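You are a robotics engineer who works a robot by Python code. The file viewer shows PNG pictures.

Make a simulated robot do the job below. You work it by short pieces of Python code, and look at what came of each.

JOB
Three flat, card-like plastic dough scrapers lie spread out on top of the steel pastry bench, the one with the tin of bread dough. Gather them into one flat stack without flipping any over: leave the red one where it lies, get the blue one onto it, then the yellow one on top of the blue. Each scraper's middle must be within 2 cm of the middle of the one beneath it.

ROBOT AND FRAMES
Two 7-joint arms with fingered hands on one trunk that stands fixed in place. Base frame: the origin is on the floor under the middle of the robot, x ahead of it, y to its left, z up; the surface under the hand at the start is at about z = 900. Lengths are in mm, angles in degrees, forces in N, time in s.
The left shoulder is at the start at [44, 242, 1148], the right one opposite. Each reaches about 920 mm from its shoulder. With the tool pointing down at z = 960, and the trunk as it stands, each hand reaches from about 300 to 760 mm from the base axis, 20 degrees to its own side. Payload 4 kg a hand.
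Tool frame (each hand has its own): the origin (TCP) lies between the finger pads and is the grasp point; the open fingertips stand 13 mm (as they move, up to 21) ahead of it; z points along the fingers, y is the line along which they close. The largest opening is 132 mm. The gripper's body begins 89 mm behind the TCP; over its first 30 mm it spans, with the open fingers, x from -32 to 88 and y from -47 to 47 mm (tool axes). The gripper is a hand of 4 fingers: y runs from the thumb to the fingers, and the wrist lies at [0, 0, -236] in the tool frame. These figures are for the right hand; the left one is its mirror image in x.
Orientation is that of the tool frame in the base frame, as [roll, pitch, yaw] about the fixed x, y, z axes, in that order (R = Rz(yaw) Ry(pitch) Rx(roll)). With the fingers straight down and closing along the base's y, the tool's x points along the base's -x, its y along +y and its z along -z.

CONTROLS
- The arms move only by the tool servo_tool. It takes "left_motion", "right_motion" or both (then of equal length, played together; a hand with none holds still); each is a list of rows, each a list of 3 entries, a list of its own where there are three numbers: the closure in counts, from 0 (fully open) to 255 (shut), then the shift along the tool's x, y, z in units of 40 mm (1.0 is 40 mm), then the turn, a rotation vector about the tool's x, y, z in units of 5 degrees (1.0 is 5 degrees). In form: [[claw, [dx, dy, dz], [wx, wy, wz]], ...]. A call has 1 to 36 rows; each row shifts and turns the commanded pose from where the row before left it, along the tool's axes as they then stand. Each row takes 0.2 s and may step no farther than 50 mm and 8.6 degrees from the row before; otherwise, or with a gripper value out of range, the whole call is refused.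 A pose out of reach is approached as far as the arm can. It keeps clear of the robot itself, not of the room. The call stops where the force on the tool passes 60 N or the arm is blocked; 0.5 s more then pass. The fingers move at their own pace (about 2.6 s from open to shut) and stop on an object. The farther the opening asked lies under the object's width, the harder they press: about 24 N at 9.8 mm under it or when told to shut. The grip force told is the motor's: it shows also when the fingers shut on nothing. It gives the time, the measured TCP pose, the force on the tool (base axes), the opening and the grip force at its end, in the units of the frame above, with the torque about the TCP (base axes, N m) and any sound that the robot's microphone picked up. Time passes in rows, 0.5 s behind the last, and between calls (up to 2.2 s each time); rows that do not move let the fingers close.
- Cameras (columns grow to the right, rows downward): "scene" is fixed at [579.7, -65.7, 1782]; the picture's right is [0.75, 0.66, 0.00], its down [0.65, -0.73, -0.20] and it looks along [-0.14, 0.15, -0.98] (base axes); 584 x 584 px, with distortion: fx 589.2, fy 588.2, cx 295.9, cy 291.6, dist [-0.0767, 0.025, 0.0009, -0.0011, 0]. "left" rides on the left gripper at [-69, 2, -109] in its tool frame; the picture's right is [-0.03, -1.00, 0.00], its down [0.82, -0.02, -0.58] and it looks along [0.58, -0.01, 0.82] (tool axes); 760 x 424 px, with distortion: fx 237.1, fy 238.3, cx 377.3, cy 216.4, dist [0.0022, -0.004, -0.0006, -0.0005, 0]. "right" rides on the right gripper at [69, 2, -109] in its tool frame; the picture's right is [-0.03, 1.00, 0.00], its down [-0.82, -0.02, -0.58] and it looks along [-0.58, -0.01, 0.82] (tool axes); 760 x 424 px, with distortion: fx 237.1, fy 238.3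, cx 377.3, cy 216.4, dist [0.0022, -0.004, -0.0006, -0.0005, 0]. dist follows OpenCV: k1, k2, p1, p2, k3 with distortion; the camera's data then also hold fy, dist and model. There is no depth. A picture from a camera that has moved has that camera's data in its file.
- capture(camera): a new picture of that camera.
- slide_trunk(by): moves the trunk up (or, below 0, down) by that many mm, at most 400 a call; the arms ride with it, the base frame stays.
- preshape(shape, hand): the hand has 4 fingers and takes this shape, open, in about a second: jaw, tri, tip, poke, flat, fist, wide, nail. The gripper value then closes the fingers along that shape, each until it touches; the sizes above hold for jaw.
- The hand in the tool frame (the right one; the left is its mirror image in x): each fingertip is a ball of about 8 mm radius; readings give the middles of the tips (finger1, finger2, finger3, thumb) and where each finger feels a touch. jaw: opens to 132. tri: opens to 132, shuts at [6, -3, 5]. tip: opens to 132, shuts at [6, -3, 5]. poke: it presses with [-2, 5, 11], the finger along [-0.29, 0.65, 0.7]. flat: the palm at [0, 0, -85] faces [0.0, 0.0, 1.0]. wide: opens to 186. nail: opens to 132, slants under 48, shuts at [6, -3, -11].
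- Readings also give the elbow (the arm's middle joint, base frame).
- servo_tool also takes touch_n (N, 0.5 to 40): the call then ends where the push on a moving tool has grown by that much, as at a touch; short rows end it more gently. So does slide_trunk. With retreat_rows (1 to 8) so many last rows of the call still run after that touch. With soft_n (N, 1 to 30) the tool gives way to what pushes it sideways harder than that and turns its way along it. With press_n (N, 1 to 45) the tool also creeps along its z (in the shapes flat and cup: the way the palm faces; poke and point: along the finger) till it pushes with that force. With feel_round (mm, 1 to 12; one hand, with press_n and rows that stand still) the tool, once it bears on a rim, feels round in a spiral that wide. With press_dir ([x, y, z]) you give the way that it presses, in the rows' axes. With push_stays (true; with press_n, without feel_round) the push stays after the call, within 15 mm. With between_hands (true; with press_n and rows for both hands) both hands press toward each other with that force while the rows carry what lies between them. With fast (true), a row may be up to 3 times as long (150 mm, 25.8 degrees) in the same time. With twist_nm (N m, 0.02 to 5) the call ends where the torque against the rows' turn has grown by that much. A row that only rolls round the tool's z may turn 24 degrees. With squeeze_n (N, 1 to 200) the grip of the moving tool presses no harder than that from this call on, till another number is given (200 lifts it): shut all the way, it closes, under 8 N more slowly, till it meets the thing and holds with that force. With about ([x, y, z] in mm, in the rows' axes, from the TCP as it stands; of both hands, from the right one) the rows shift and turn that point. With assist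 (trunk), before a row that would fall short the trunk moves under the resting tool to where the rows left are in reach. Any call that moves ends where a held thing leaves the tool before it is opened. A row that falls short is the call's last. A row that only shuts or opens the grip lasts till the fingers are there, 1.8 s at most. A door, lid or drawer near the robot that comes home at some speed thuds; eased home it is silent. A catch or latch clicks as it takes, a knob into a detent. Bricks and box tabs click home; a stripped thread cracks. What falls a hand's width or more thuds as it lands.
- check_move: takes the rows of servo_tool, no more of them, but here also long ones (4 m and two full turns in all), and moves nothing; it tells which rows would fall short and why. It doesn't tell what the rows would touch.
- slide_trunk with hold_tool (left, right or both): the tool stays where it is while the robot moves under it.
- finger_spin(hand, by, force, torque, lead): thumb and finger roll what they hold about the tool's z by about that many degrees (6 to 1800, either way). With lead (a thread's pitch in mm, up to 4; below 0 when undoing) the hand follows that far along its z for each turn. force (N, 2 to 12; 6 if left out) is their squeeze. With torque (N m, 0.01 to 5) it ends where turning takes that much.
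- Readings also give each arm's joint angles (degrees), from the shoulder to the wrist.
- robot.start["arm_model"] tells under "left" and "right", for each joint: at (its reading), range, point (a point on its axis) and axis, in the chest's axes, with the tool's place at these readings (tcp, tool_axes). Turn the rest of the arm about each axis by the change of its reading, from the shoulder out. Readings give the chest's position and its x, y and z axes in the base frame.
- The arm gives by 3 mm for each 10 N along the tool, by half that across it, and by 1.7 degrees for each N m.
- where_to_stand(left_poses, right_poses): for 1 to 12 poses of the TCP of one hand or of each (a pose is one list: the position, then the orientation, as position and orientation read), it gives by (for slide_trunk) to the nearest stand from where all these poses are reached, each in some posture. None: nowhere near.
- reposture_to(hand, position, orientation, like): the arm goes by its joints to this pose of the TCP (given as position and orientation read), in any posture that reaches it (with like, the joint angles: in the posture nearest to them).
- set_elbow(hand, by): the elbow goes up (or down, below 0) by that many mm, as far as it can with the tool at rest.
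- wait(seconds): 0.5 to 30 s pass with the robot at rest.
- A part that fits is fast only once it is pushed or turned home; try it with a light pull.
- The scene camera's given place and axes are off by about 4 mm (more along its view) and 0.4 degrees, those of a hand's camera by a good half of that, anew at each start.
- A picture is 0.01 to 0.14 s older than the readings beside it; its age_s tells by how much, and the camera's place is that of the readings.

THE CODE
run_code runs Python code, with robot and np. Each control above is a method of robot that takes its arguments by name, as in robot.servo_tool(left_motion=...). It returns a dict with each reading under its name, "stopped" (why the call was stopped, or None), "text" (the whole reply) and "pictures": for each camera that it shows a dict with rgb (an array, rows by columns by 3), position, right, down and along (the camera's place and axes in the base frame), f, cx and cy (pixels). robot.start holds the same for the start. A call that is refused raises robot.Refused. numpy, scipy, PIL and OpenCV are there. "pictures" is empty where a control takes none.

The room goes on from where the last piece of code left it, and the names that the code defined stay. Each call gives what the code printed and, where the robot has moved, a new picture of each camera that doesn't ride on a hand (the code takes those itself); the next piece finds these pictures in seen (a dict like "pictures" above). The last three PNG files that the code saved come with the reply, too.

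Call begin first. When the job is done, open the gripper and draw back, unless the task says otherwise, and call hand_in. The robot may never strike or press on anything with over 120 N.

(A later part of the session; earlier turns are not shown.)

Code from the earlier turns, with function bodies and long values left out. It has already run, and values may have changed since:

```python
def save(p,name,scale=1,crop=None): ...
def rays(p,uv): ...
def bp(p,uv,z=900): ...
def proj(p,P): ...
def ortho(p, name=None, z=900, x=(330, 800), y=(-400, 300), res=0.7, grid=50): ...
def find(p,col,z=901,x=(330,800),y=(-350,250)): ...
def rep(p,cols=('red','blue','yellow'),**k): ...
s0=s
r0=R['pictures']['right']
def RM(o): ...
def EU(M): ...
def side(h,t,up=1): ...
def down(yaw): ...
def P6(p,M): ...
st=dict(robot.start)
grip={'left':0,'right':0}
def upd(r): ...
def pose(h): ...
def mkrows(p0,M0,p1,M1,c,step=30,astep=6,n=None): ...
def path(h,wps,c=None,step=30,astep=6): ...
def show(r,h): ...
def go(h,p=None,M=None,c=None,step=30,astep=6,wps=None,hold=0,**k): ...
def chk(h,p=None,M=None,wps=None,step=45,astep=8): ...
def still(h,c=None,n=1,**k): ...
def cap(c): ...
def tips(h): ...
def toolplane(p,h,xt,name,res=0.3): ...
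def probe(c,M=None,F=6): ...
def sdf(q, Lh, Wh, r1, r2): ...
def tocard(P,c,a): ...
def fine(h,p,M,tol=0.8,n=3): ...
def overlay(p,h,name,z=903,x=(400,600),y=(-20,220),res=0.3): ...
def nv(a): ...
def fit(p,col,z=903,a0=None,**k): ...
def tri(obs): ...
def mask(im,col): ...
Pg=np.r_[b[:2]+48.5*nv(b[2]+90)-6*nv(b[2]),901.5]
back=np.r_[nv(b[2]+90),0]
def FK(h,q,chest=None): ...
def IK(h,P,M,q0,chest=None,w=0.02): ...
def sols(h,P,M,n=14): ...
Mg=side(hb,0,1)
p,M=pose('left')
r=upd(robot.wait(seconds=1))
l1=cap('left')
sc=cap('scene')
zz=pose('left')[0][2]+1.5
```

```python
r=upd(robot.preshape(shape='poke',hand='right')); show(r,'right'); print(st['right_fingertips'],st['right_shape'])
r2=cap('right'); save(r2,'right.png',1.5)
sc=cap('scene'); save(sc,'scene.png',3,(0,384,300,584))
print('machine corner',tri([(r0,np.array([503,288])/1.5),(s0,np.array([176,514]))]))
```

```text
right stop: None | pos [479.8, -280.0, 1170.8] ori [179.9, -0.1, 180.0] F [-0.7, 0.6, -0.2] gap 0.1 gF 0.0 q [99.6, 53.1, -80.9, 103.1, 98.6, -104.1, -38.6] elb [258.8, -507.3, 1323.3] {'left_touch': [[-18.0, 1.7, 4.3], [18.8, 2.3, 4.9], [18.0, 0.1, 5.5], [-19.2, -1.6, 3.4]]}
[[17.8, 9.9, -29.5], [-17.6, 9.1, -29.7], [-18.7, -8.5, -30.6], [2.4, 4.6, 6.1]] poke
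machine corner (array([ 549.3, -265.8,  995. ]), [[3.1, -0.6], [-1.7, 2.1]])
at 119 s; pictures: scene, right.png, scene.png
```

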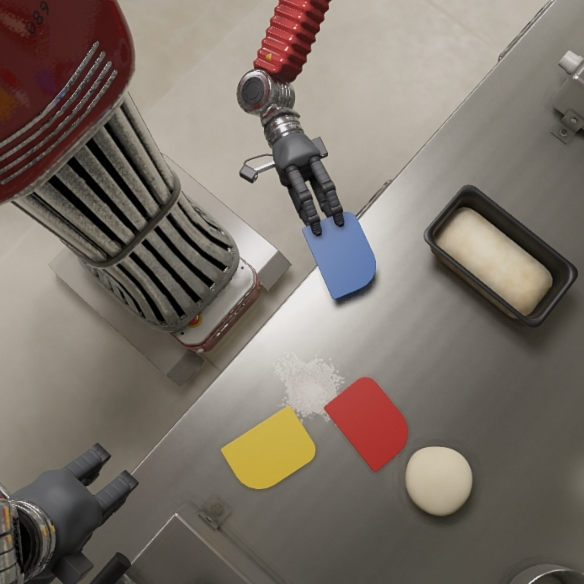

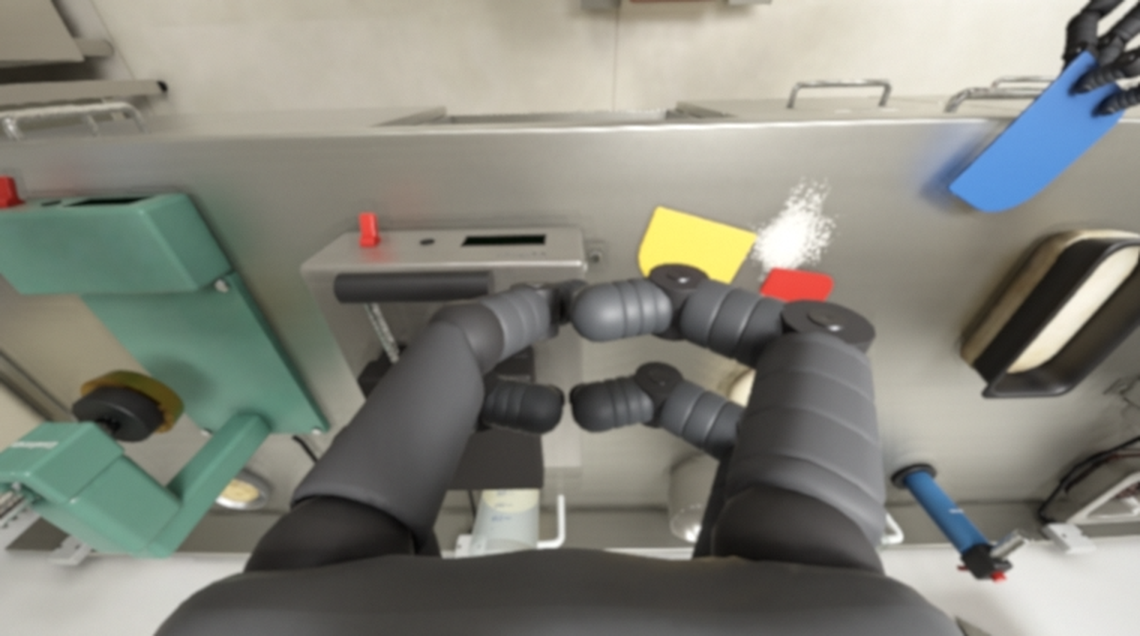

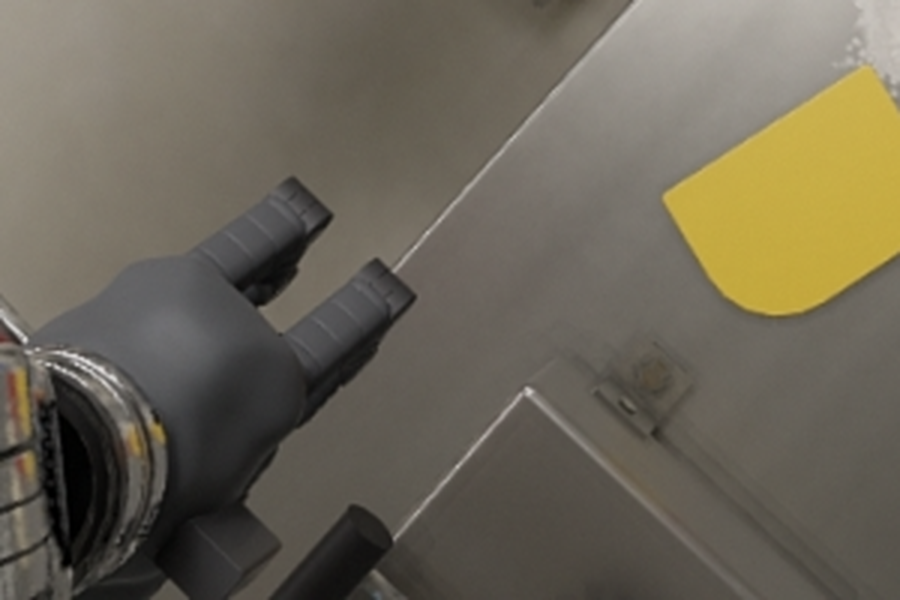

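```python
r=upd(robot.preshape(shape='jaw',hand='right')); grip['right']=0
print('handle end',tri([(r2,np.array([490,288])/1.5),(s0,np.array([122,558]))]))
def slant(h,t):
    # right hand: z at heading h, t below horizontal, camera (+x) beneath
    h,t=np.radians([h,t]); z=np.array([np.cos(h)*np.cos(t),np.sin(h)*np.cos(t),-np.sin(t)])
    x=-np.array([np.cos(h)*np.sin(t),np.sin(h)*np.sin(t),np.cos(t)])
    return np.c_[x,np.cross(z,x),z]
RC=np.array([666.5,-8.0]); RA=-10.3
fw=nv(RA); lf=nv(RA+90)
Mp=slant(60,40)
C=np.r_[RC+44*fw-15*lf,917]
Pp=C-Mp@np.array([18,0,4.]); print(C,Pp)
chk('right',wps=[([560,-170,1120],down(30)),(Pp+[-20,-50,70],Mp),(Pp+[0,0,30],Mp),(Pp,Mp)])
T=32; Ml=side(RA+0.5,T,1)
def Pl(reach,z,lat=-5.3,far=59): return np.r_[RC+(far-reach)*fw+lat*lf,z]
reach0=112.6*np.cos(np.radians(T))-1.5*np.sin(np.radians(T)); z0=903+112.6*np.sin(np.radians(T))+1.5*np.cos(np.radians(T)); print(reach0,z0)
w=[(pose('left')[0]+[0,0,45],None),([520,90,990],side(-18,18,1)),(Pl(reach0,z0+22),Ml)]
chk('left',wps=w)
go('left',wps=w,step=14,astep=2.5,hold=2)
l1=cap('left'); save(l1,'left.png',1.5)
```

```text
handle end (array([ 538.7, -333.2, 1048.7]), [[3.7, -1.2], [-2.2, 3.2]])
[707.10890844 -30.62557303 917.        ] [711.36190804 -23.25916164 933.35995041]
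every row is in reach
right fingertips at the last pose, as now bent (base frame): [[646.0, 7.0, 915.0], [658.0, 27.0, 942.0], [783.0, -45.0, 942.0], [773.0, -65.0, 916.0]]
94.69533673086376 963.9409812968935
every row is in reach
left fingertips at the last pose, as now bent (base frame): [[634.0, -25.0, 992.0], [641.0, 10.0, 992.0], [634.0, 11.0, 981.0], [627.0, -24.0, 980.0]]
left stop: None | pos [632.1, -8.1, 987.2] ori [122.0, -0.1, 80.3] F [0.0, -0.3, 0.2] gap 0.6 gF 13.6 q [63.0, 20.5, -83.2, 98.6, 7.4, -70.6, 77.0] elb [327.6, 337.9, 1127.4] {'left_touch': [[-17.3, 1.7, 3.5], [19.0, 2.8, 4.7], [17.8, -0.6, 5.1], [-18.6, -0.6, 4.0]]}
at 126 s; pictures: scene, left.png
```

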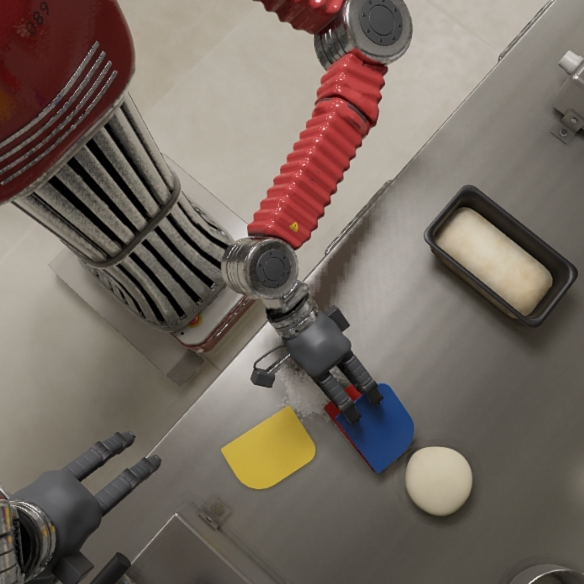

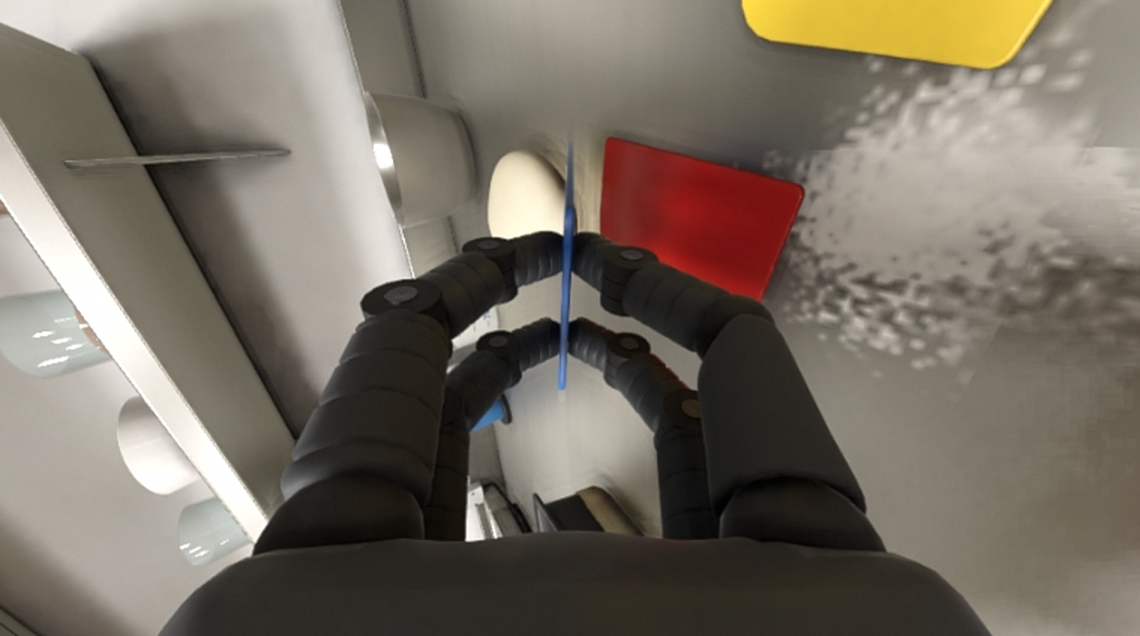

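```python
still('right',c=240,n=1)
Pw=Pp+[-15,-55,45]
w=[([580,-180,1120],down(35)),(Pw,Mp)]
chk('right',wps=w)
go('right',wps=w,step=20,astep=4,hold=1)
r1=cap('right'); save(r1,'right.png',1.5)
l1=cap('left'); ortho(l1,'ol.png',z=903,x=(560,800),y=(-150,100),res=0.35); fit(l1,'red',a0=80)
```

```text
right stop: None | pos [480.1, -280.1, 1170.6] ori [179.9, -0.1, 180.0] F [0.0, 0.4, 0.1] gap 7.2 gF 0.1 q [99.6, 53.1, -80.9, 103.1, 98.6, -104.1, -38.6] elb [258.8, -507.3, 1323.3] {'left_touch': [[-17.9, 2.4, 3.4], [17.8, 2.9, 4.3], [17.8, -1.4, 5.2], [-19.3, -1.1, 3.6]]}
every row is in reach
right fingertips at the last pose, as now bent (base frame): [[683.0, -79.0, 961.0], [694.0, -59.0, 989.0], [714.0, -70.0, 989.0], [703.0, -91.0, 961.0]]
right stop: None | pos [697.3, -78.4, 976.9] ori [180.0, 49.9, -119.9] F [0.1, 0.3, -1.2] gap 7.2 gF 0.0 q [65.6, 29.7, -69.1, 67.1, 95.5, -44.8, -128.9] elb [320.7, -393.0, 1157.0] {'left_touch': [[-18.4, 1.9, 4.3], [19.1, 3.3, 3.9], [18.2, 0.2, 5.0], [-19.7, -0.8, 4.7]]}
red centre/angle [665.2 -10.7  79.7] inliers 0.66 area 6505
at 134 s; pictures: scene, right.png, ol.png
```

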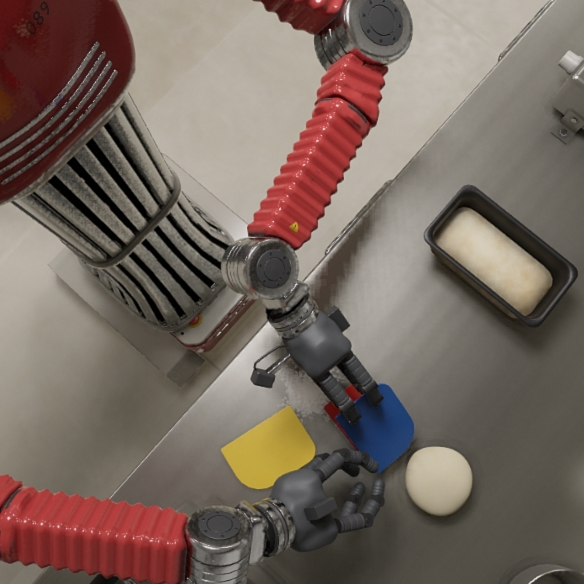

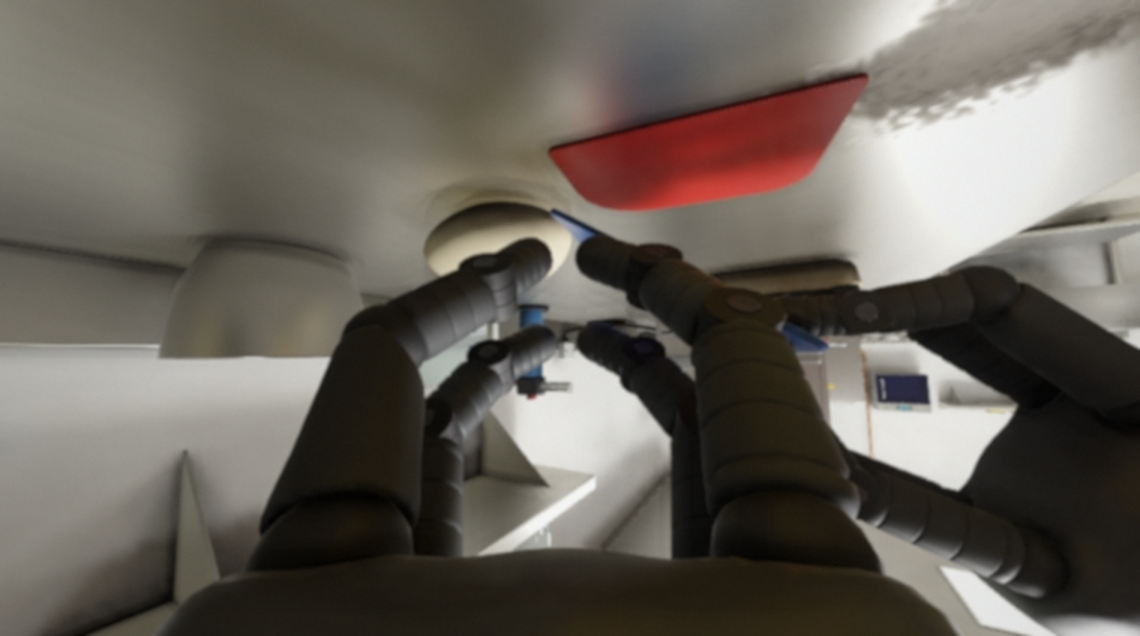

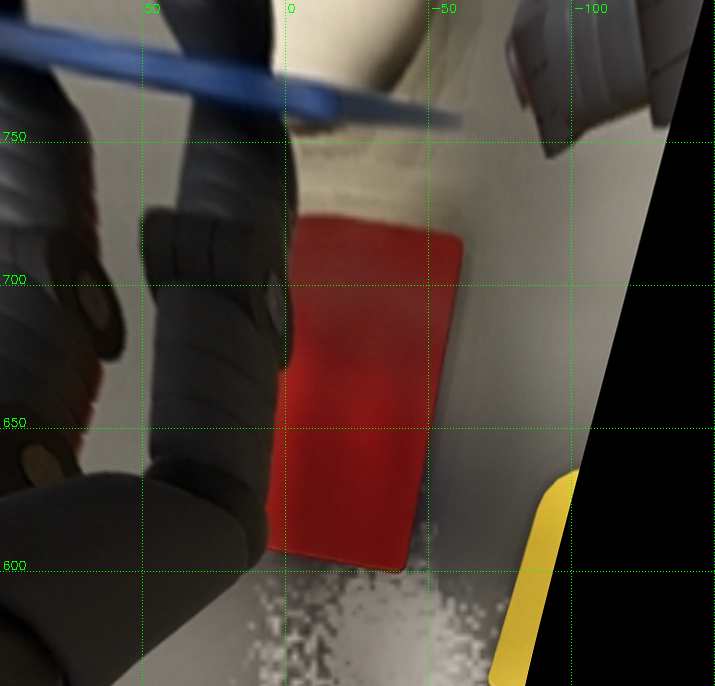

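```python
bc=tri([(l1,np.array([571,142])/1.5),(r1,np.array([551,210])/1.5)]); rc=tri([(l1,np.array([607,137])/1.5),(r1,np.array([549,150])/1.5)])
print(bc,rc)
p,M=pose('left'); print('model',p+M@np.array([-37,0,112.6]))
RC=np.array([666,-9.5])
go('left',Pl(reach0,z0+4,far=58),Ml,step=5,hold=2)
r1=cap('right'); save(r1,'right.png',3,(300,20,660,260))
l1=cap('left'); save(l1,'left.png',3,(300,40,620,260))
```

```text
(array([717.1, -60.6, 929.3]), [[-1.3, 0.2], [0.7, -1.7]]) (array([717.2, -61.9, 903. ]), [[-0.4, 0.1], [0.2, -0.6]])
model [717.80848605 -60.05740702 928.66660458]
left stop: None | pos [630.1, -7.5, 968.1] ori [122.0, -0.1, 80.3] F [-0.2, 0.1, 0.1] gap 0.7 gF 13.9 q [62.0, 20.4, -84.8, 97.3, 5.7, -69.1, 78.7] elb [327.1, 336.5, 1121.6] {'left_touch': [[-18.0, 2.3, 4.4], [18.8, 2.8, 3.9], [18.1, 0.1, 5.5], [-19.6, -1.4, 4.6]]}
at 136 s; pictures: scene, right.png, left.png
```

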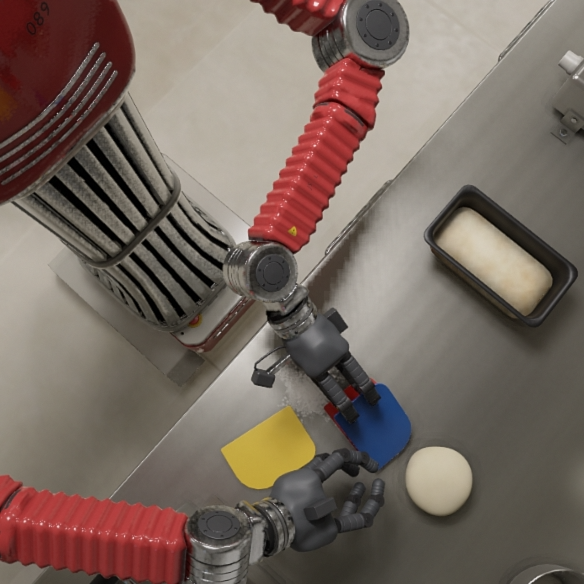

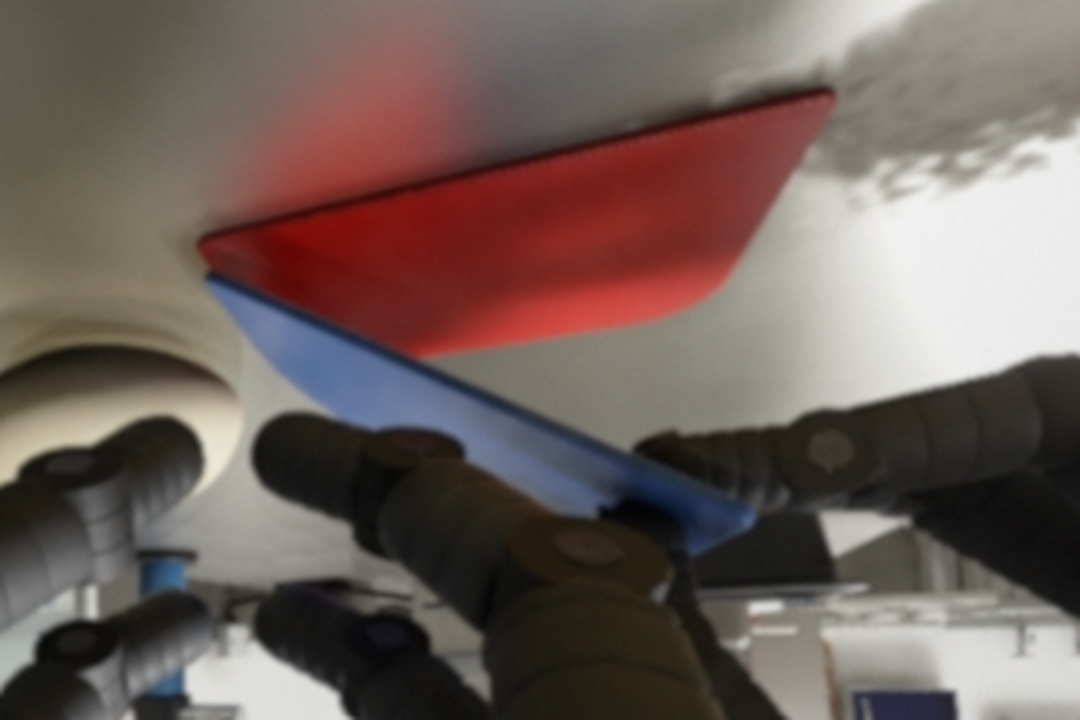

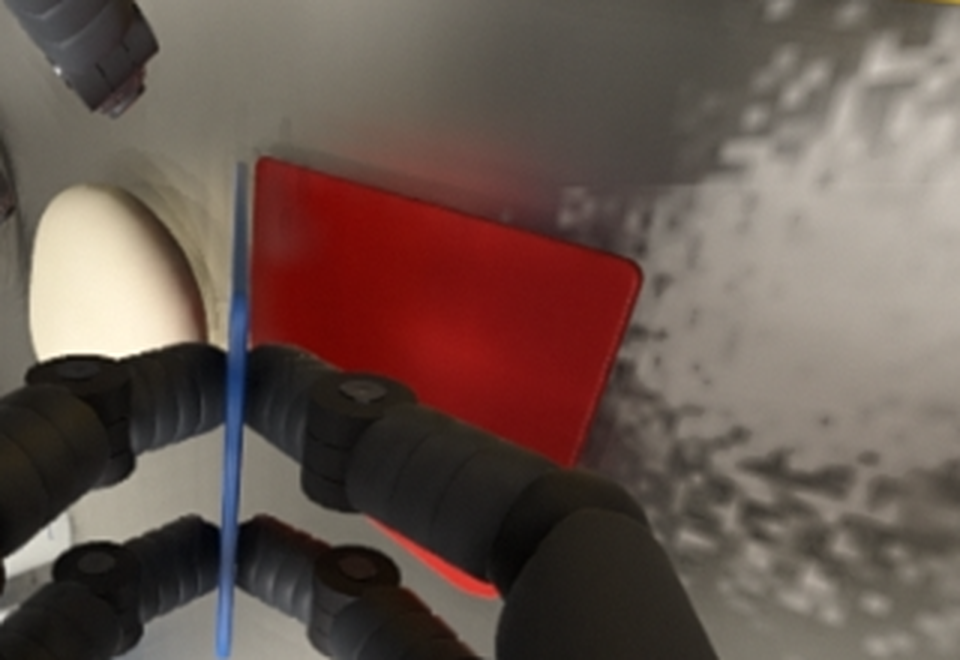

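```python
def arc(zs,zsurf,far,Lc=108,lat=-5.3):
    w=[]
    for z in zs:
        h=z-4.5*np.sin(np.radians(T))-(zsurf+1.5)
        w.append((Pl(4.5*np.cos(np.radians(T))+np.sqrt(Lc**2-h**2)-1.5*h/Lc,z,lat=lat,far=far),Ml))
    return w
w=arc([963,957,951,945,940,935],903,57.5)
go('left',wps=w,step=2.5,touch_n=4)
r=upd(robot.wait(seconds=0.5)); show(r,'left')
r1=cap('right'); save(r1,'right.png',3,(300,20,660,260))
l1=cap('left'); save(l1,'left.png',3,(300,40,620,300))
```

```text
left stop: None | pos [615.8, -4.9, 934.1] ori [121.9, 0.2, 79.8] F [-0.3, -0.2, 0.6] gap 0.6 gF 13.9 q [58.2, 20.9, -85.9, 97.0, 1.1, -67.4, 80.5] elb [313.5, 340.4, 1099.9] {'left_touch': [[-17.9, 1.7, 5.4], [18.5, 2.2, 4.2], [17.3, -2.6, 3.8], [-18.0, -2.1, 3.1]]}
left stop: None | pos [615.8, -4.9, 934.1] ori [121.9, 0.2, 79.8] F [0.3, 0.1, 1.0] gap 0.6 gF 13.6 q [58.2, 20.9, -85.9, 97.0, 1.1, -67.4, 80.5] elb [313.5, 340.4, 1099.9] {'left_touch': [[-17.5, 2.4, 5.0], [18.1, 1.5, 5.2], [18.5, -2.0, 3.7], [-18.4, -1.7, 3.2]]}
at 140 s; pictures: scene, right.png, left.png
```

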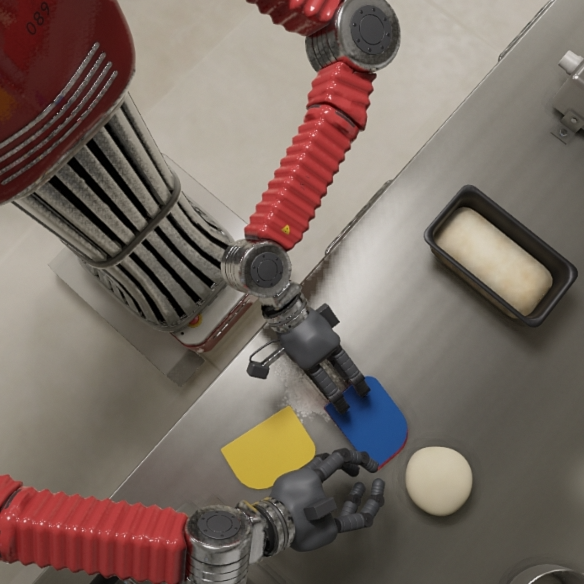

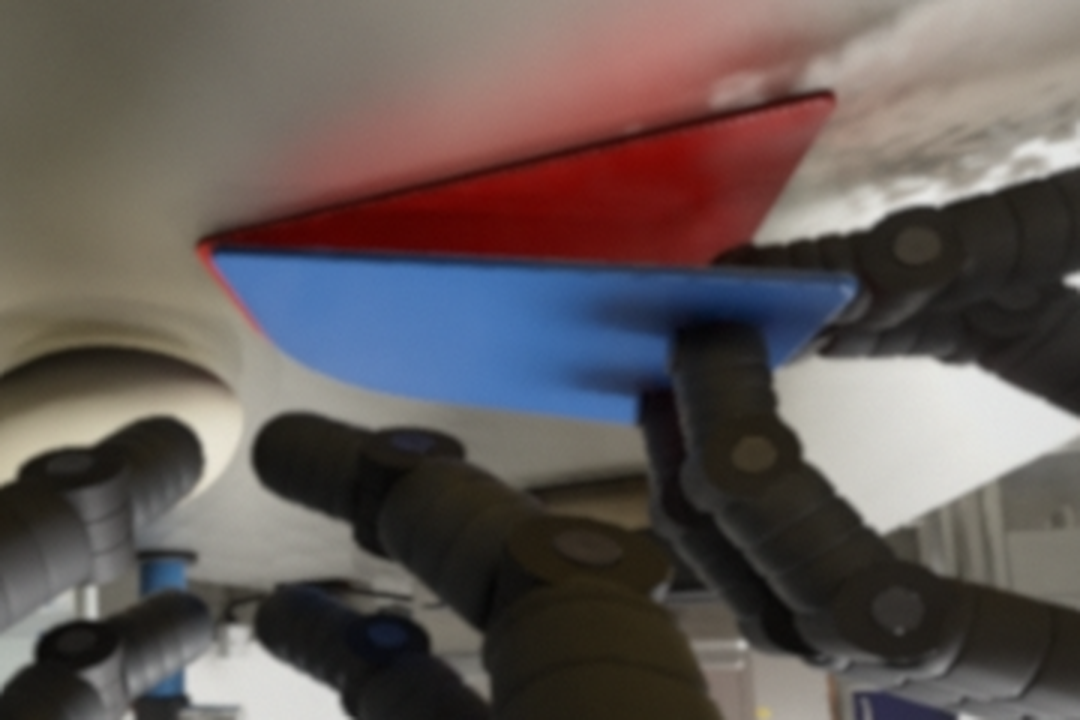

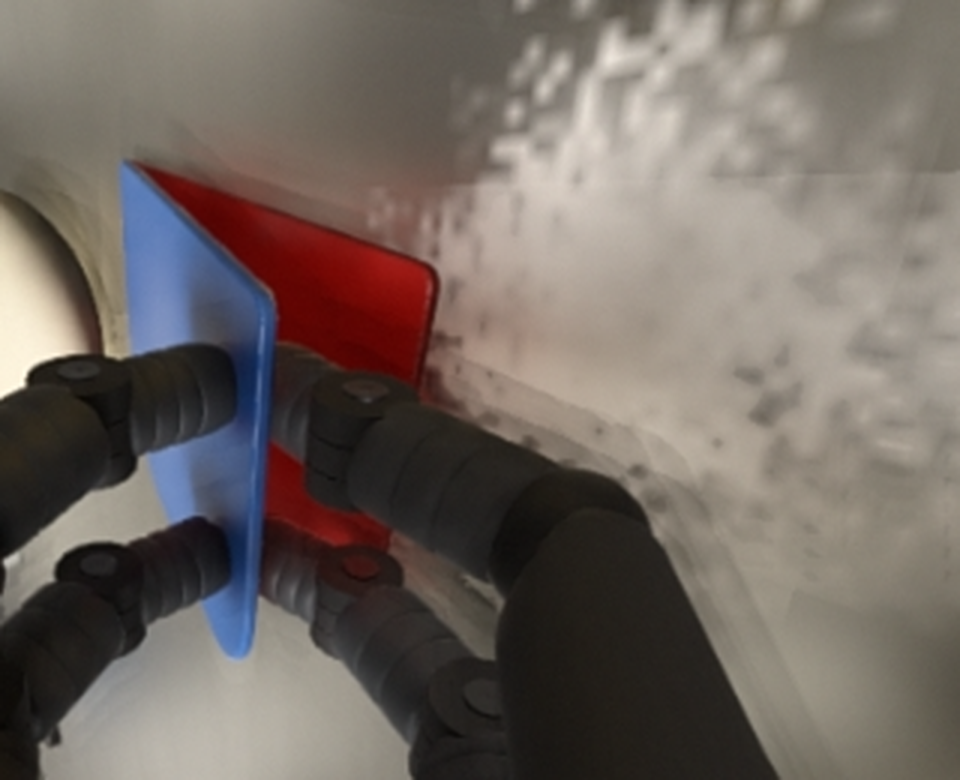

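```python
go('left',wps=arc([931],903,57.5),step=2,touch_n=4)
C=np.r_[RC+40*fw-12*lf,917]; Pp=C-Mp@np.array([18,0,4.])
go('right',wps=[(Pp+[0,0,30],Mp),(Pp+[0,0,10],Mp)],step=10,hold=1); print(tips('right'))
go('right',Pp+[0,0,-6],Mp,step=1.5,touch_n=2.5); print(tips('right'))
dn=(pose('right')[1].T@np.array([0,0,-1.])).tolist()
r=still('right',n=4,press_n=3,press_dir=dn,push_stays=True); print(tips('right'))
r1=cap('right'); save(r1,'right.png',1.5)
l1=cap('left'); save(l1,'left.png',3,(260,40,580,300))
```

```text
left stop: None | pos [613.5, -6.0, 931.8] ori [121.7, 0.2, 80.4] F [0.3, -0.3, 0.7] gap 0.6 gF 14.2 q [58.3, 20.6, -86.7, 96.7, 0.6, -67.7, 81.8] elb [315.2, 335.7, 1101.8] {'left_touch': [[-18.3, 2.2, 4.8], [18.8, 2.0, 4.6], [18.1, -2.1, 3.9], [-18.2, -2.0, 3.2]]}
right stop: None | pos [707.6, -20.3, 945.0] ori [180.0, 49.9, -119.9] F [-0.3, 0.6, 0.5] gap 7.2 gF 0.1 q [64.9, 21.4, -71.3, 59.9, 93.4, -41.1, -128.8] elb [332.8, -343.3, 1142.5] {'left_touch': [[-18.5, 1.8, 5.1], [18.1, 2.4, 6.1], [17.9, -1.7, 4.2], [-18.1, -1.8, 3.4]]}
[[ 6.926e+02 -2.110e+01  9.278e+02]
 [ 7.047e+02 -9.000e-01  9.557e+02]
 [ 7.249e+02 -1.270e+01  9.557e+02]
 [ 7.133e+02 -3.220e+01  9.283e+02]]
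right stop: stopped in row 7 (right hand): the force on the tool changed by as much as was asked; the commanded pose now lies on the row's line, as far along as the tool got | pos [704.9, -21.9, 938.9] ori [180.0, 49.9, -119.9] F [-0.3, 0.0, 1.0] gap 7.3 gF 0.1 q [64.3, 21.0, -71.0, 59.1, 93.5, -40.9, -129.7] elb [333.9, -342.5, 1137.6] {'left_touch': [[-18.7, 2.4, 5.3], [16.9, 2.1, 5.3], [18.2, -0.6, 4.8], [-17.4, -2.2, 2.8]], 'right_touch': [[23.6, 10.1, 14.2], None, None, None]}
[[691.7 -23.  921.4]
 [702.   -2.5 949.6]
 [722.2 -14.3 949.6]
 [710.6 -33.8 922.2]]
right stop: None | pos [706.1, -19.9, 937.7] ori [180.0, 49.9, -119.9] F [0.5, -1.4, 2.3] gap 7.3 gF 0.1 q [64.3, 20.9, -70.9, 58.9, 93.5, -40.9, -129.8] elb [332.7, -340.9, 1137.7] {'left_touch': [[-18.2, 2.4, 6.8], [18.0, 2.0, 5.0], [17.8, -1.0, 3.7], [-17.7, -1.4, 3.3]], 'right_touch': [[23.4, 10.3, 13.9], None, None, None]}
[[ 6.929e+02 -2.100e+01  9.202e+02]
 [ 7.032e+02 -5.000e-01  9.484e+02]
 [ 7.234e+02 -1.230e+01  9.484e+02]
 [ 7.118e+02 -3.180e+01  9.210e+02]]
at 146 s; pictures: scene, right.png, left.png
```

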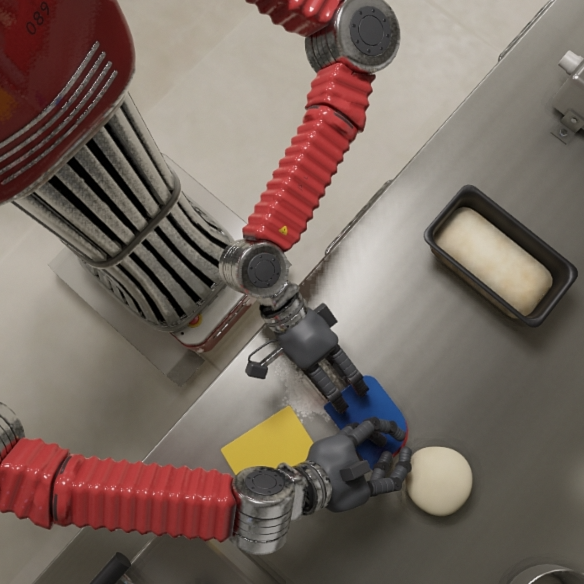

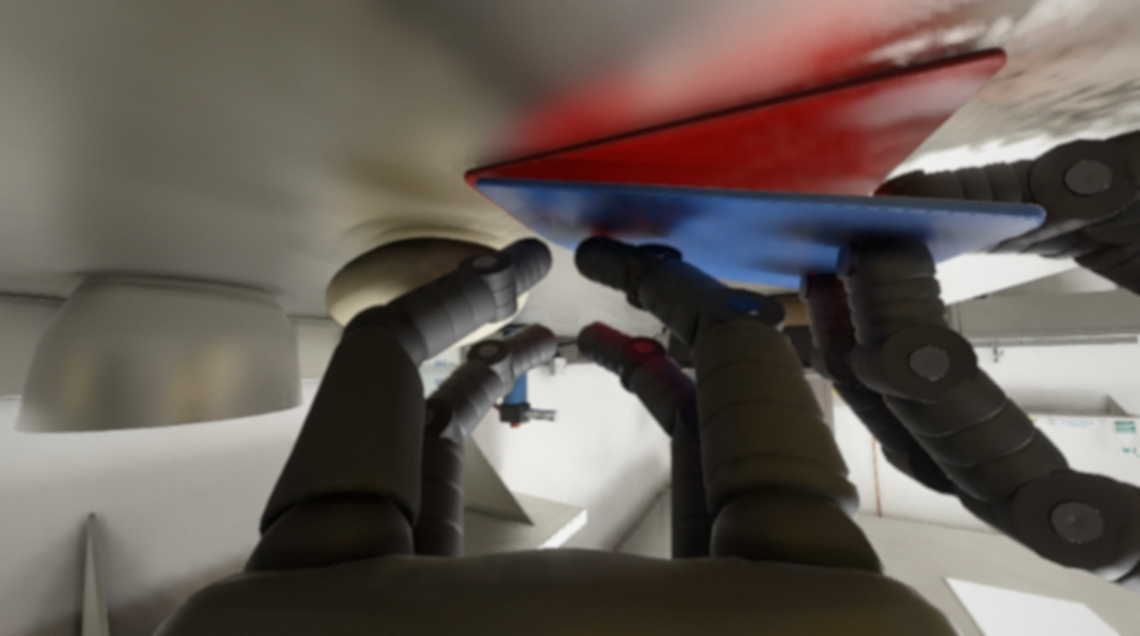

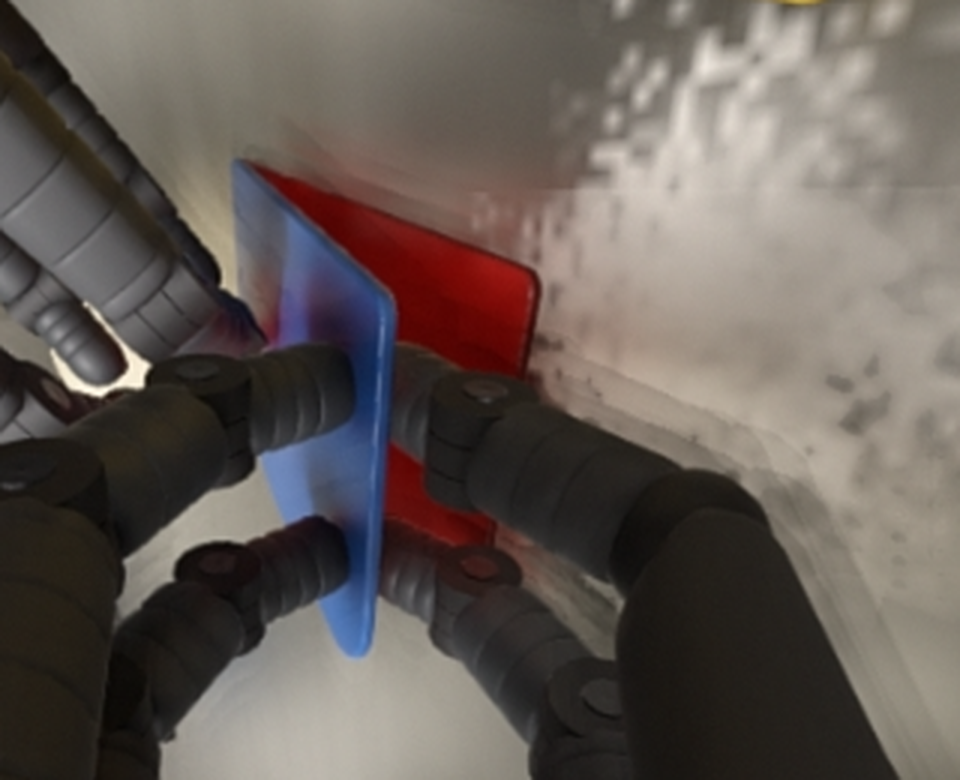

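```python
p,M=pose('right')
go('right',p+[0,0,5],Mp,step=3)
still('right',c=249,n=2)
q=p+np.r_[13*fw-12*lf,0]
go('right',q+[0,0,4],Mp,step=5,hold=1)
go('right',q+[0,0,-10],Mp,step=1.5,touch_n=2.5)
r=still('right',n=5,press_n=4,press_dir=dn,push_stays=True); print(tips('right'))
def contacts(h,r):
    p,M=pose(h); return [None if t is None else (p+M@np.array(t)).round(1).tolist() for t in r.get(h+'_touch',[])]
cs=contacts('right',r); print(cs,[tocard(np.array([c[:2]]),RC,RA).round(1) for c in cs if c])
r1=cap('right'); save(r1,'right.png',1.5)
```

```text
right stop: None | pos [704.7, -20.4, 941.7] ori [-179.8, 50.3, -119.9] F [0.3, 0.7, 1.0] gap 7.4 gF 0.1 q [64.3, 21.1, -70.7, 59.5, 93.4, -40.8, -129.6] elb [331.3, -344.6, 1139.5] {'left_touch': [[-17.4, 1.7, 6.4], [18.5, 0.8, 5.4], [18.3, -0.9, 3.6], [-17.9, -2.0, 3.0]]}
right stop: None | pos [704.7, -20.4, 941.8] ori [-179.8, 50.3, -119.9] F [0.5, 0.2, -0.1] gap 2.9 gF 0.1 q [64.3, 21.1, -70.7, 59.5, 93.4, -40.8, -129.6] elb [331.3, -344.6, 1139.5] {'left_touch': [[-17.9, 1.8, 5.6], [18.2, 3.9, 6.2], [17.9, -1.7, 3.7], [-17.2, -2.1, 2.7]]}
right stop: None | pos [717.9, -35.7, 940.8] ori [179.8, 49.8, -120.6] F [0.4, 0.7, -0.5] gap 3.2 gF 0.0 q [64.7, 20.2, -69.1, 55.2, 95.3, -42.7, -133.4] elb [335.5, -339.6, 1140.5] {'left_touch': [[-18.3, 2.2, 5.7], [18.2, 3.4, 6.6], [18.1, -0.3, 3.9], [-17.4, -1.9, 2.7]]}
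right stop: stopped in row 7 (right hand): the force on the tool changed by as much as was asked; the commanded pose now lies on the row's line, as far along as the tool got | pos [717.5, -33.7, 934.6] ori [179.6, 49.7, -120.2] F [-0.4, 0.9, 1.1] gap 3.1 gF 0.1 q [64.1, 19.5, -68.7, 54.0, 95.8, -42.9, -135.0] elb [336.5, -333.4, 1139.4] {'left_touch': [[-17.7, 1.8, 6.2], [18.2, 3.5, 5.6], [17.5, -1.1, 3.8], [-17.5, -1.8, 2.7]], 'right_touch': [[23.2, 8.3, 14.0], None, None, None]}
right stop: None | pos [717.7, -33.4, 934.4] ori [179.7, 49.9, -120.1] F [0.6, -0.5, 4.0] gap 2.8 gF 0.1 q [64.1, 19.4, -68.5, 53.8, 95.9, -42.9, -135.3] elb [335.9, -334.2, 1140.3] {'left_touch': [[-18.4, 2.3, 6.6], [18.1, 3.1, 6.3], [17.5, -1.8, 4.6], [-18.4, -2.1, 3.2]], 'right_touch': [[23.4, 6.5, 14.2], None, None, None]}
[[706.3 -35.3 917.1]
 [717.8 -16.  945. ]
 [732.6 -24.6 945.4]
 [721.5 -44.1 916.9]]
[[709.9, -33.8, 907.4], None, None, None] [array([[ 47.5, -16.1]])]
at 152 s; pictures: scene, right.png
```

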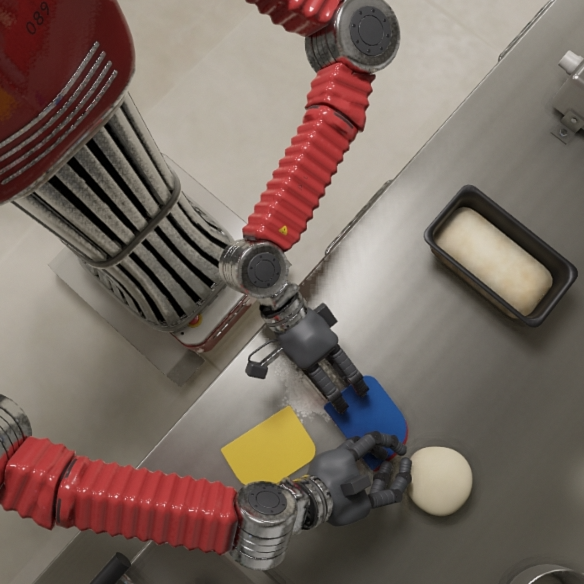

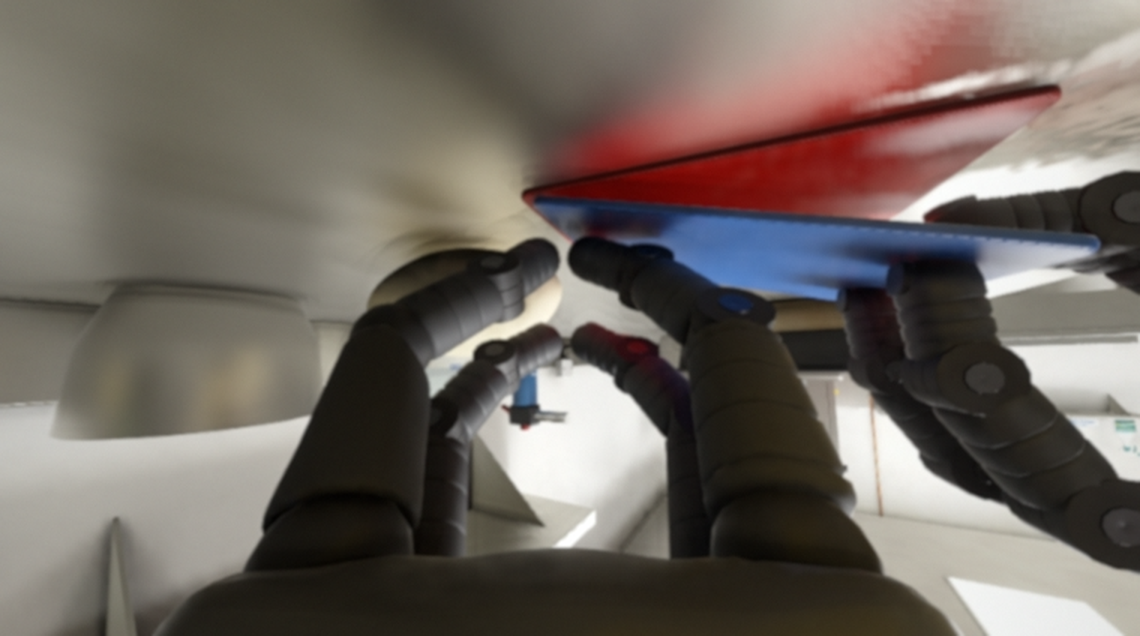

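```python
r=still('left',c=234,n=2); show(r,'right')
p,M=pose('left')
r=go('left',p+np.r_[-10*fw,0.5],M,step=2); show(r,'right')
ra=cap('right'); save(ra,'right.png',1.5)
```

```text
left stop: None | pos [613.2, -4.9, 932.6] ori [121.8, 0.1, 80.3] F [0.2, 0.8, -1.0] gap 10.8 gF 0.1 q [58.4, 20.6, -86.7, 96.8, 0.9, -67.9, 81.6] elb [310.8, 341.1, 1098.2] {'left_touch': [None, None, None, [-18.3, -4.3, 1.7]], 'right_touch': [[22.4, 8.1, 14.3], None, None, None]}
right stop: None | pos [717.9, -33.7, 934.4] ori [179.6, 49.8, -120.2] F [0.1, -1.0, 4.2] gap 3.1 gF 0.0 q [64.1, 19.4, -68.5, 53.8, 95.9, -42.9, -135.3] elb [335.9, -334.2, 1140.3] {'left_touch': [None, None, None, [-18.3, -4.3, 1.7]], 'right_touch': [[22.4, 8.1, 14.3], None, None, None]}
left stop: None | pos [603.2, -1.9, 932.7] ori [121.8, 0.1, 80.3] F [0.2, 0.7, -0.7] gap 10.0 gF 0.1 q [57.8, 21.3, -86.6, 99.1, 0.3, -69.4, 81.7] elb [311.7, 345.0, 1097.1] {'right_touch': [[23.1, 9.2, 14.1], None, None, None]}
right stop: None | pos [717.9, -33.7, 934.2] ori [179.6, 49.8, -120.2] F [0.2, 0.6, 3.3] gap 3.2 gF 0.1 q [64.1, 19.4, -68.5, 53.8, 95.9, -42.9, -135.4] elb [335.9, -334.2, 1140.3] {'right_touch': [[23.1, 9.2, 14.1], None, None, None]}
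at 155 s; pictures: scene, right.png
```

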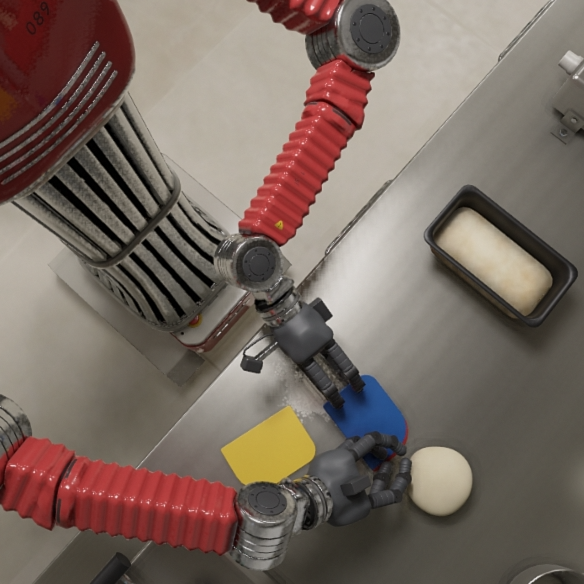

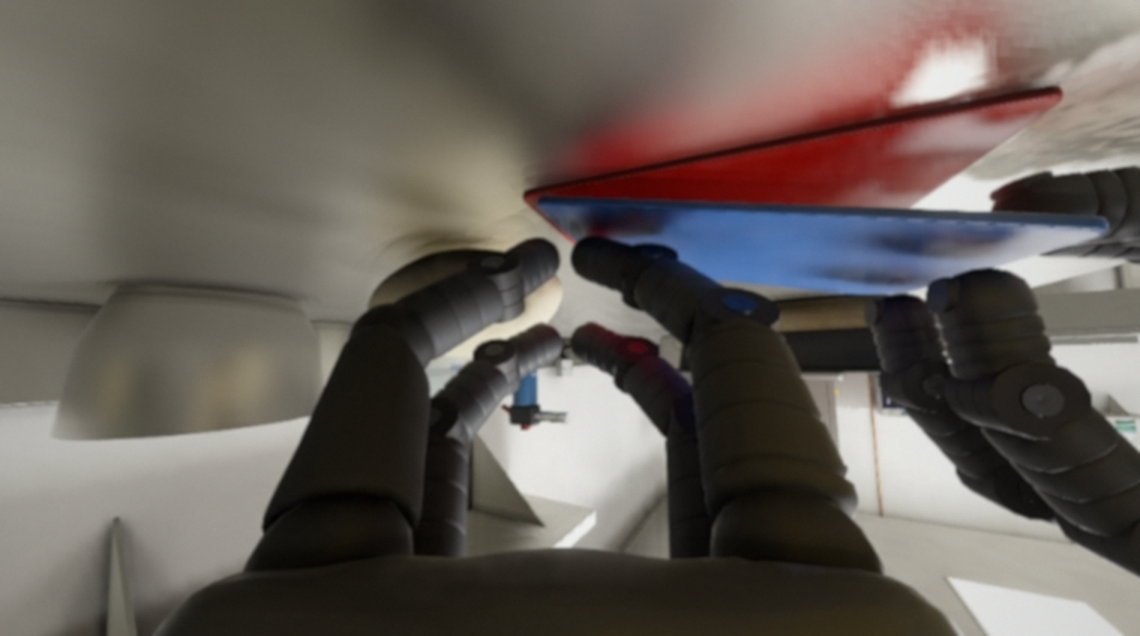

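```python
p,M=pose('left')
r=go('left',p+np.r_[-16*fw,0],M,step=1.5); show(r,'right')
ra=cap('right'); save(ra,'right.png',1.5)
l1=cap('left'); save(l1,'left.png',3,(260,40,580,300))
```

```text
left stop: None | pos [587.4, -3.1, 931.8] ori [121.8, 0.1, 80.3] F [0.4, 0.7, -0.1] gap 10.0 gF 0.0 q [56.7, 22.3, -86.8, 101.9, -0.8, -71.2, 82.1] elb [306.5, 348.7, 1096.2] {'right_touch': [[23.5, 9.4, 15.1], None, None, None]}
right stop: None | pos [717.0, -32.1, 933.5] ori [179.6, 49.8, -120.3] F [-1.1, 0.4, 3.4] gap 2.6 gF 0.1 q [64.0, 19.3, -68.5, 53.6, 95.9, -42.9, -135.4] elb [336.0, -332.4, 1135.0] {'right_touch': [[23.5, 9.4, 15.1], None, None, None]}
at 158 s; pictures: scene, right.png, left.png
```

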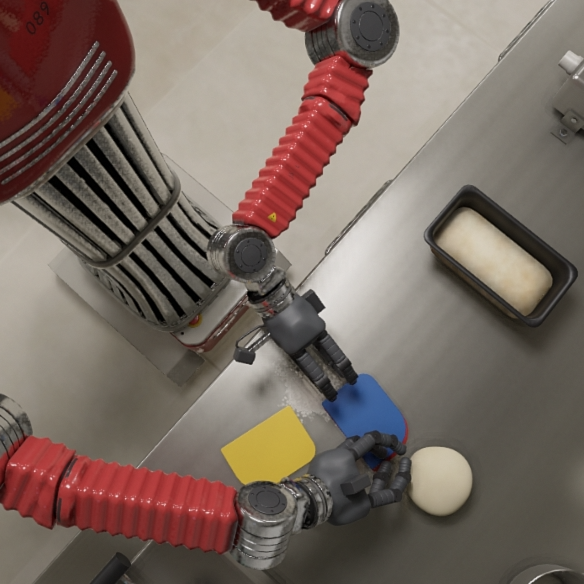

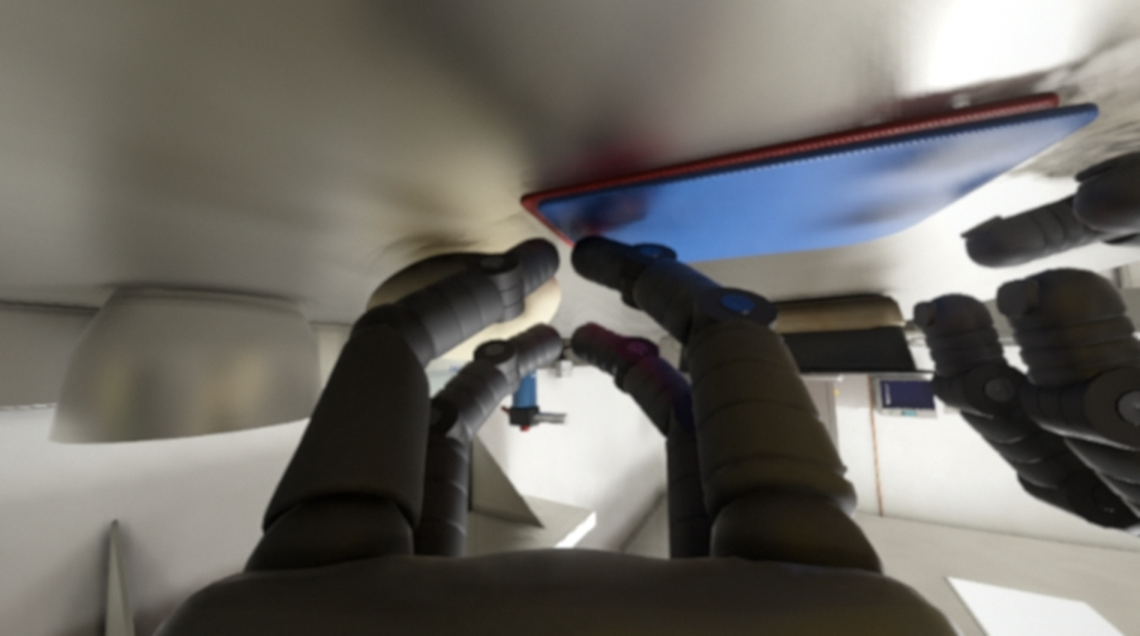

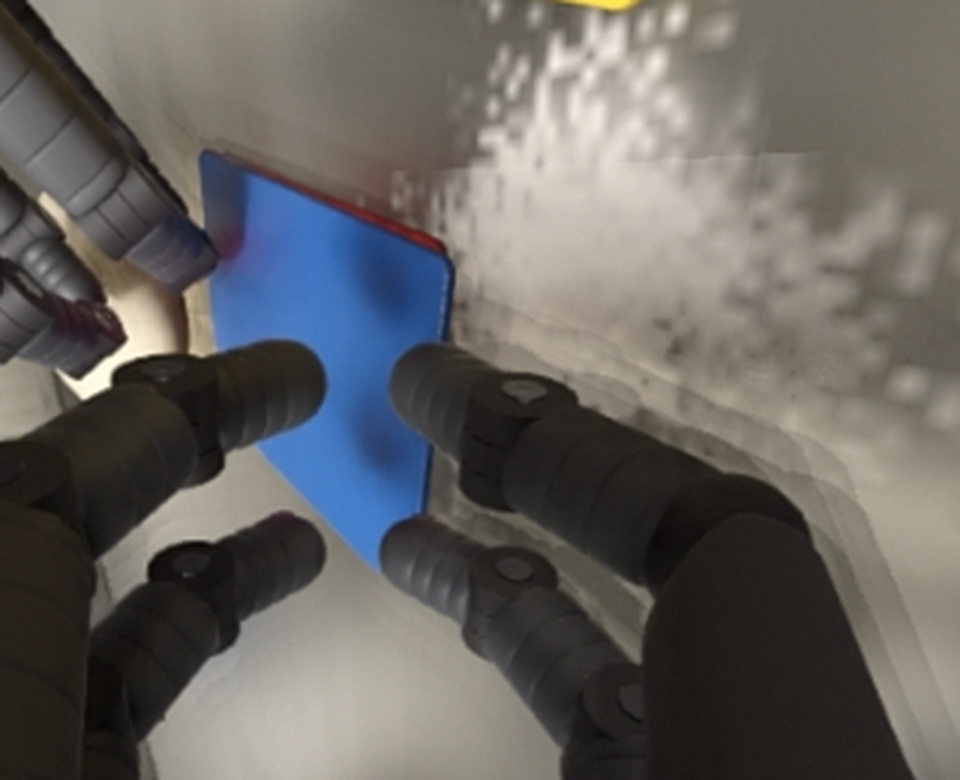

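```python
p,M=pose('right')
go('right',p+[0,0,12],M,step=3)
p,M=pose('left')
go('left',wps=[(p+[-5,0,40],M),([520,200,1080],side(-20,25,1))],step=20,astep=4)
p,M=pose('right')
w=[(p+[-10,-25,50],M),([575,-135,1030],down(-16.5))]
chk('right',wps=w)
go('right',wps=w,step=20,astep=5)
still('right',c=0,n=1)
r1=cap('right'); save(r1,'right.png',1.5); y=fit(r1,'yellow',a0=-16); bb=fit(r1,'blue',z=906,a0=80)
```

```text
right stop: None | pos [717.0, -32.7, 943.6] ori [179.8, 50.0, -120.1] F [0.2, 0.6, 0.4] gap 3.1 gF 0.1 q [64.5, 20.0, -68.5, 55.3, 95.2, -43.1, -133.8] elb [336.6, -339.3, 1140.0] {}
left stop: None | pos [518.4, 199.1, 1079.2] ori [114.8, 0.1, 69.8] F [0.3, 0.1, -0.2] gap 10.0 gF 0.1 q [61.4, 69.0, -79.1, 136.5, 9.6, -49.8, 73.4] elb [164.9, 562.5, 1216.5] {}
every row is in reach
right fingertips at the last pose, as now bent (base frame): [[562.0, -121.0, 1025.0], [596.0, -132.0, 1025.0], [591.0, -149.0, 1025.0], [556.0, -139.0, 1025.0]]
right stop: None | pos [577.8, -135.1, 1030.8] ori [180.0, 0.3, 163.9] F [0.5, -0.6, -0.3] gap 3.1 gF 0.1 q [84.2, 27.1, -81.4, 80.7, 82.5, -94.1, -21.0] elb [352.7, -376.7, 1248.1] {}
right stop: None | pos [578.0, -135.4, 1030.6] ori [-180.0, 0.2, 164.0] F [0.2, 1.1, 0.3] gap 131.8 gF 0.0 q [84.2, 27.1, -81.4, 80.7, 82.5, -94.0, -21.2] elb [352.7, -376.7, 1248.1] {}
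yellow centre/angle [ 586.3 -141.6  -16.8] inliers 0.84 area 9203
blue centre/angle [660.3 -12.9  77.7] inliers 0.6 area 6735
at 169 s; pictures: scene, right.png
```

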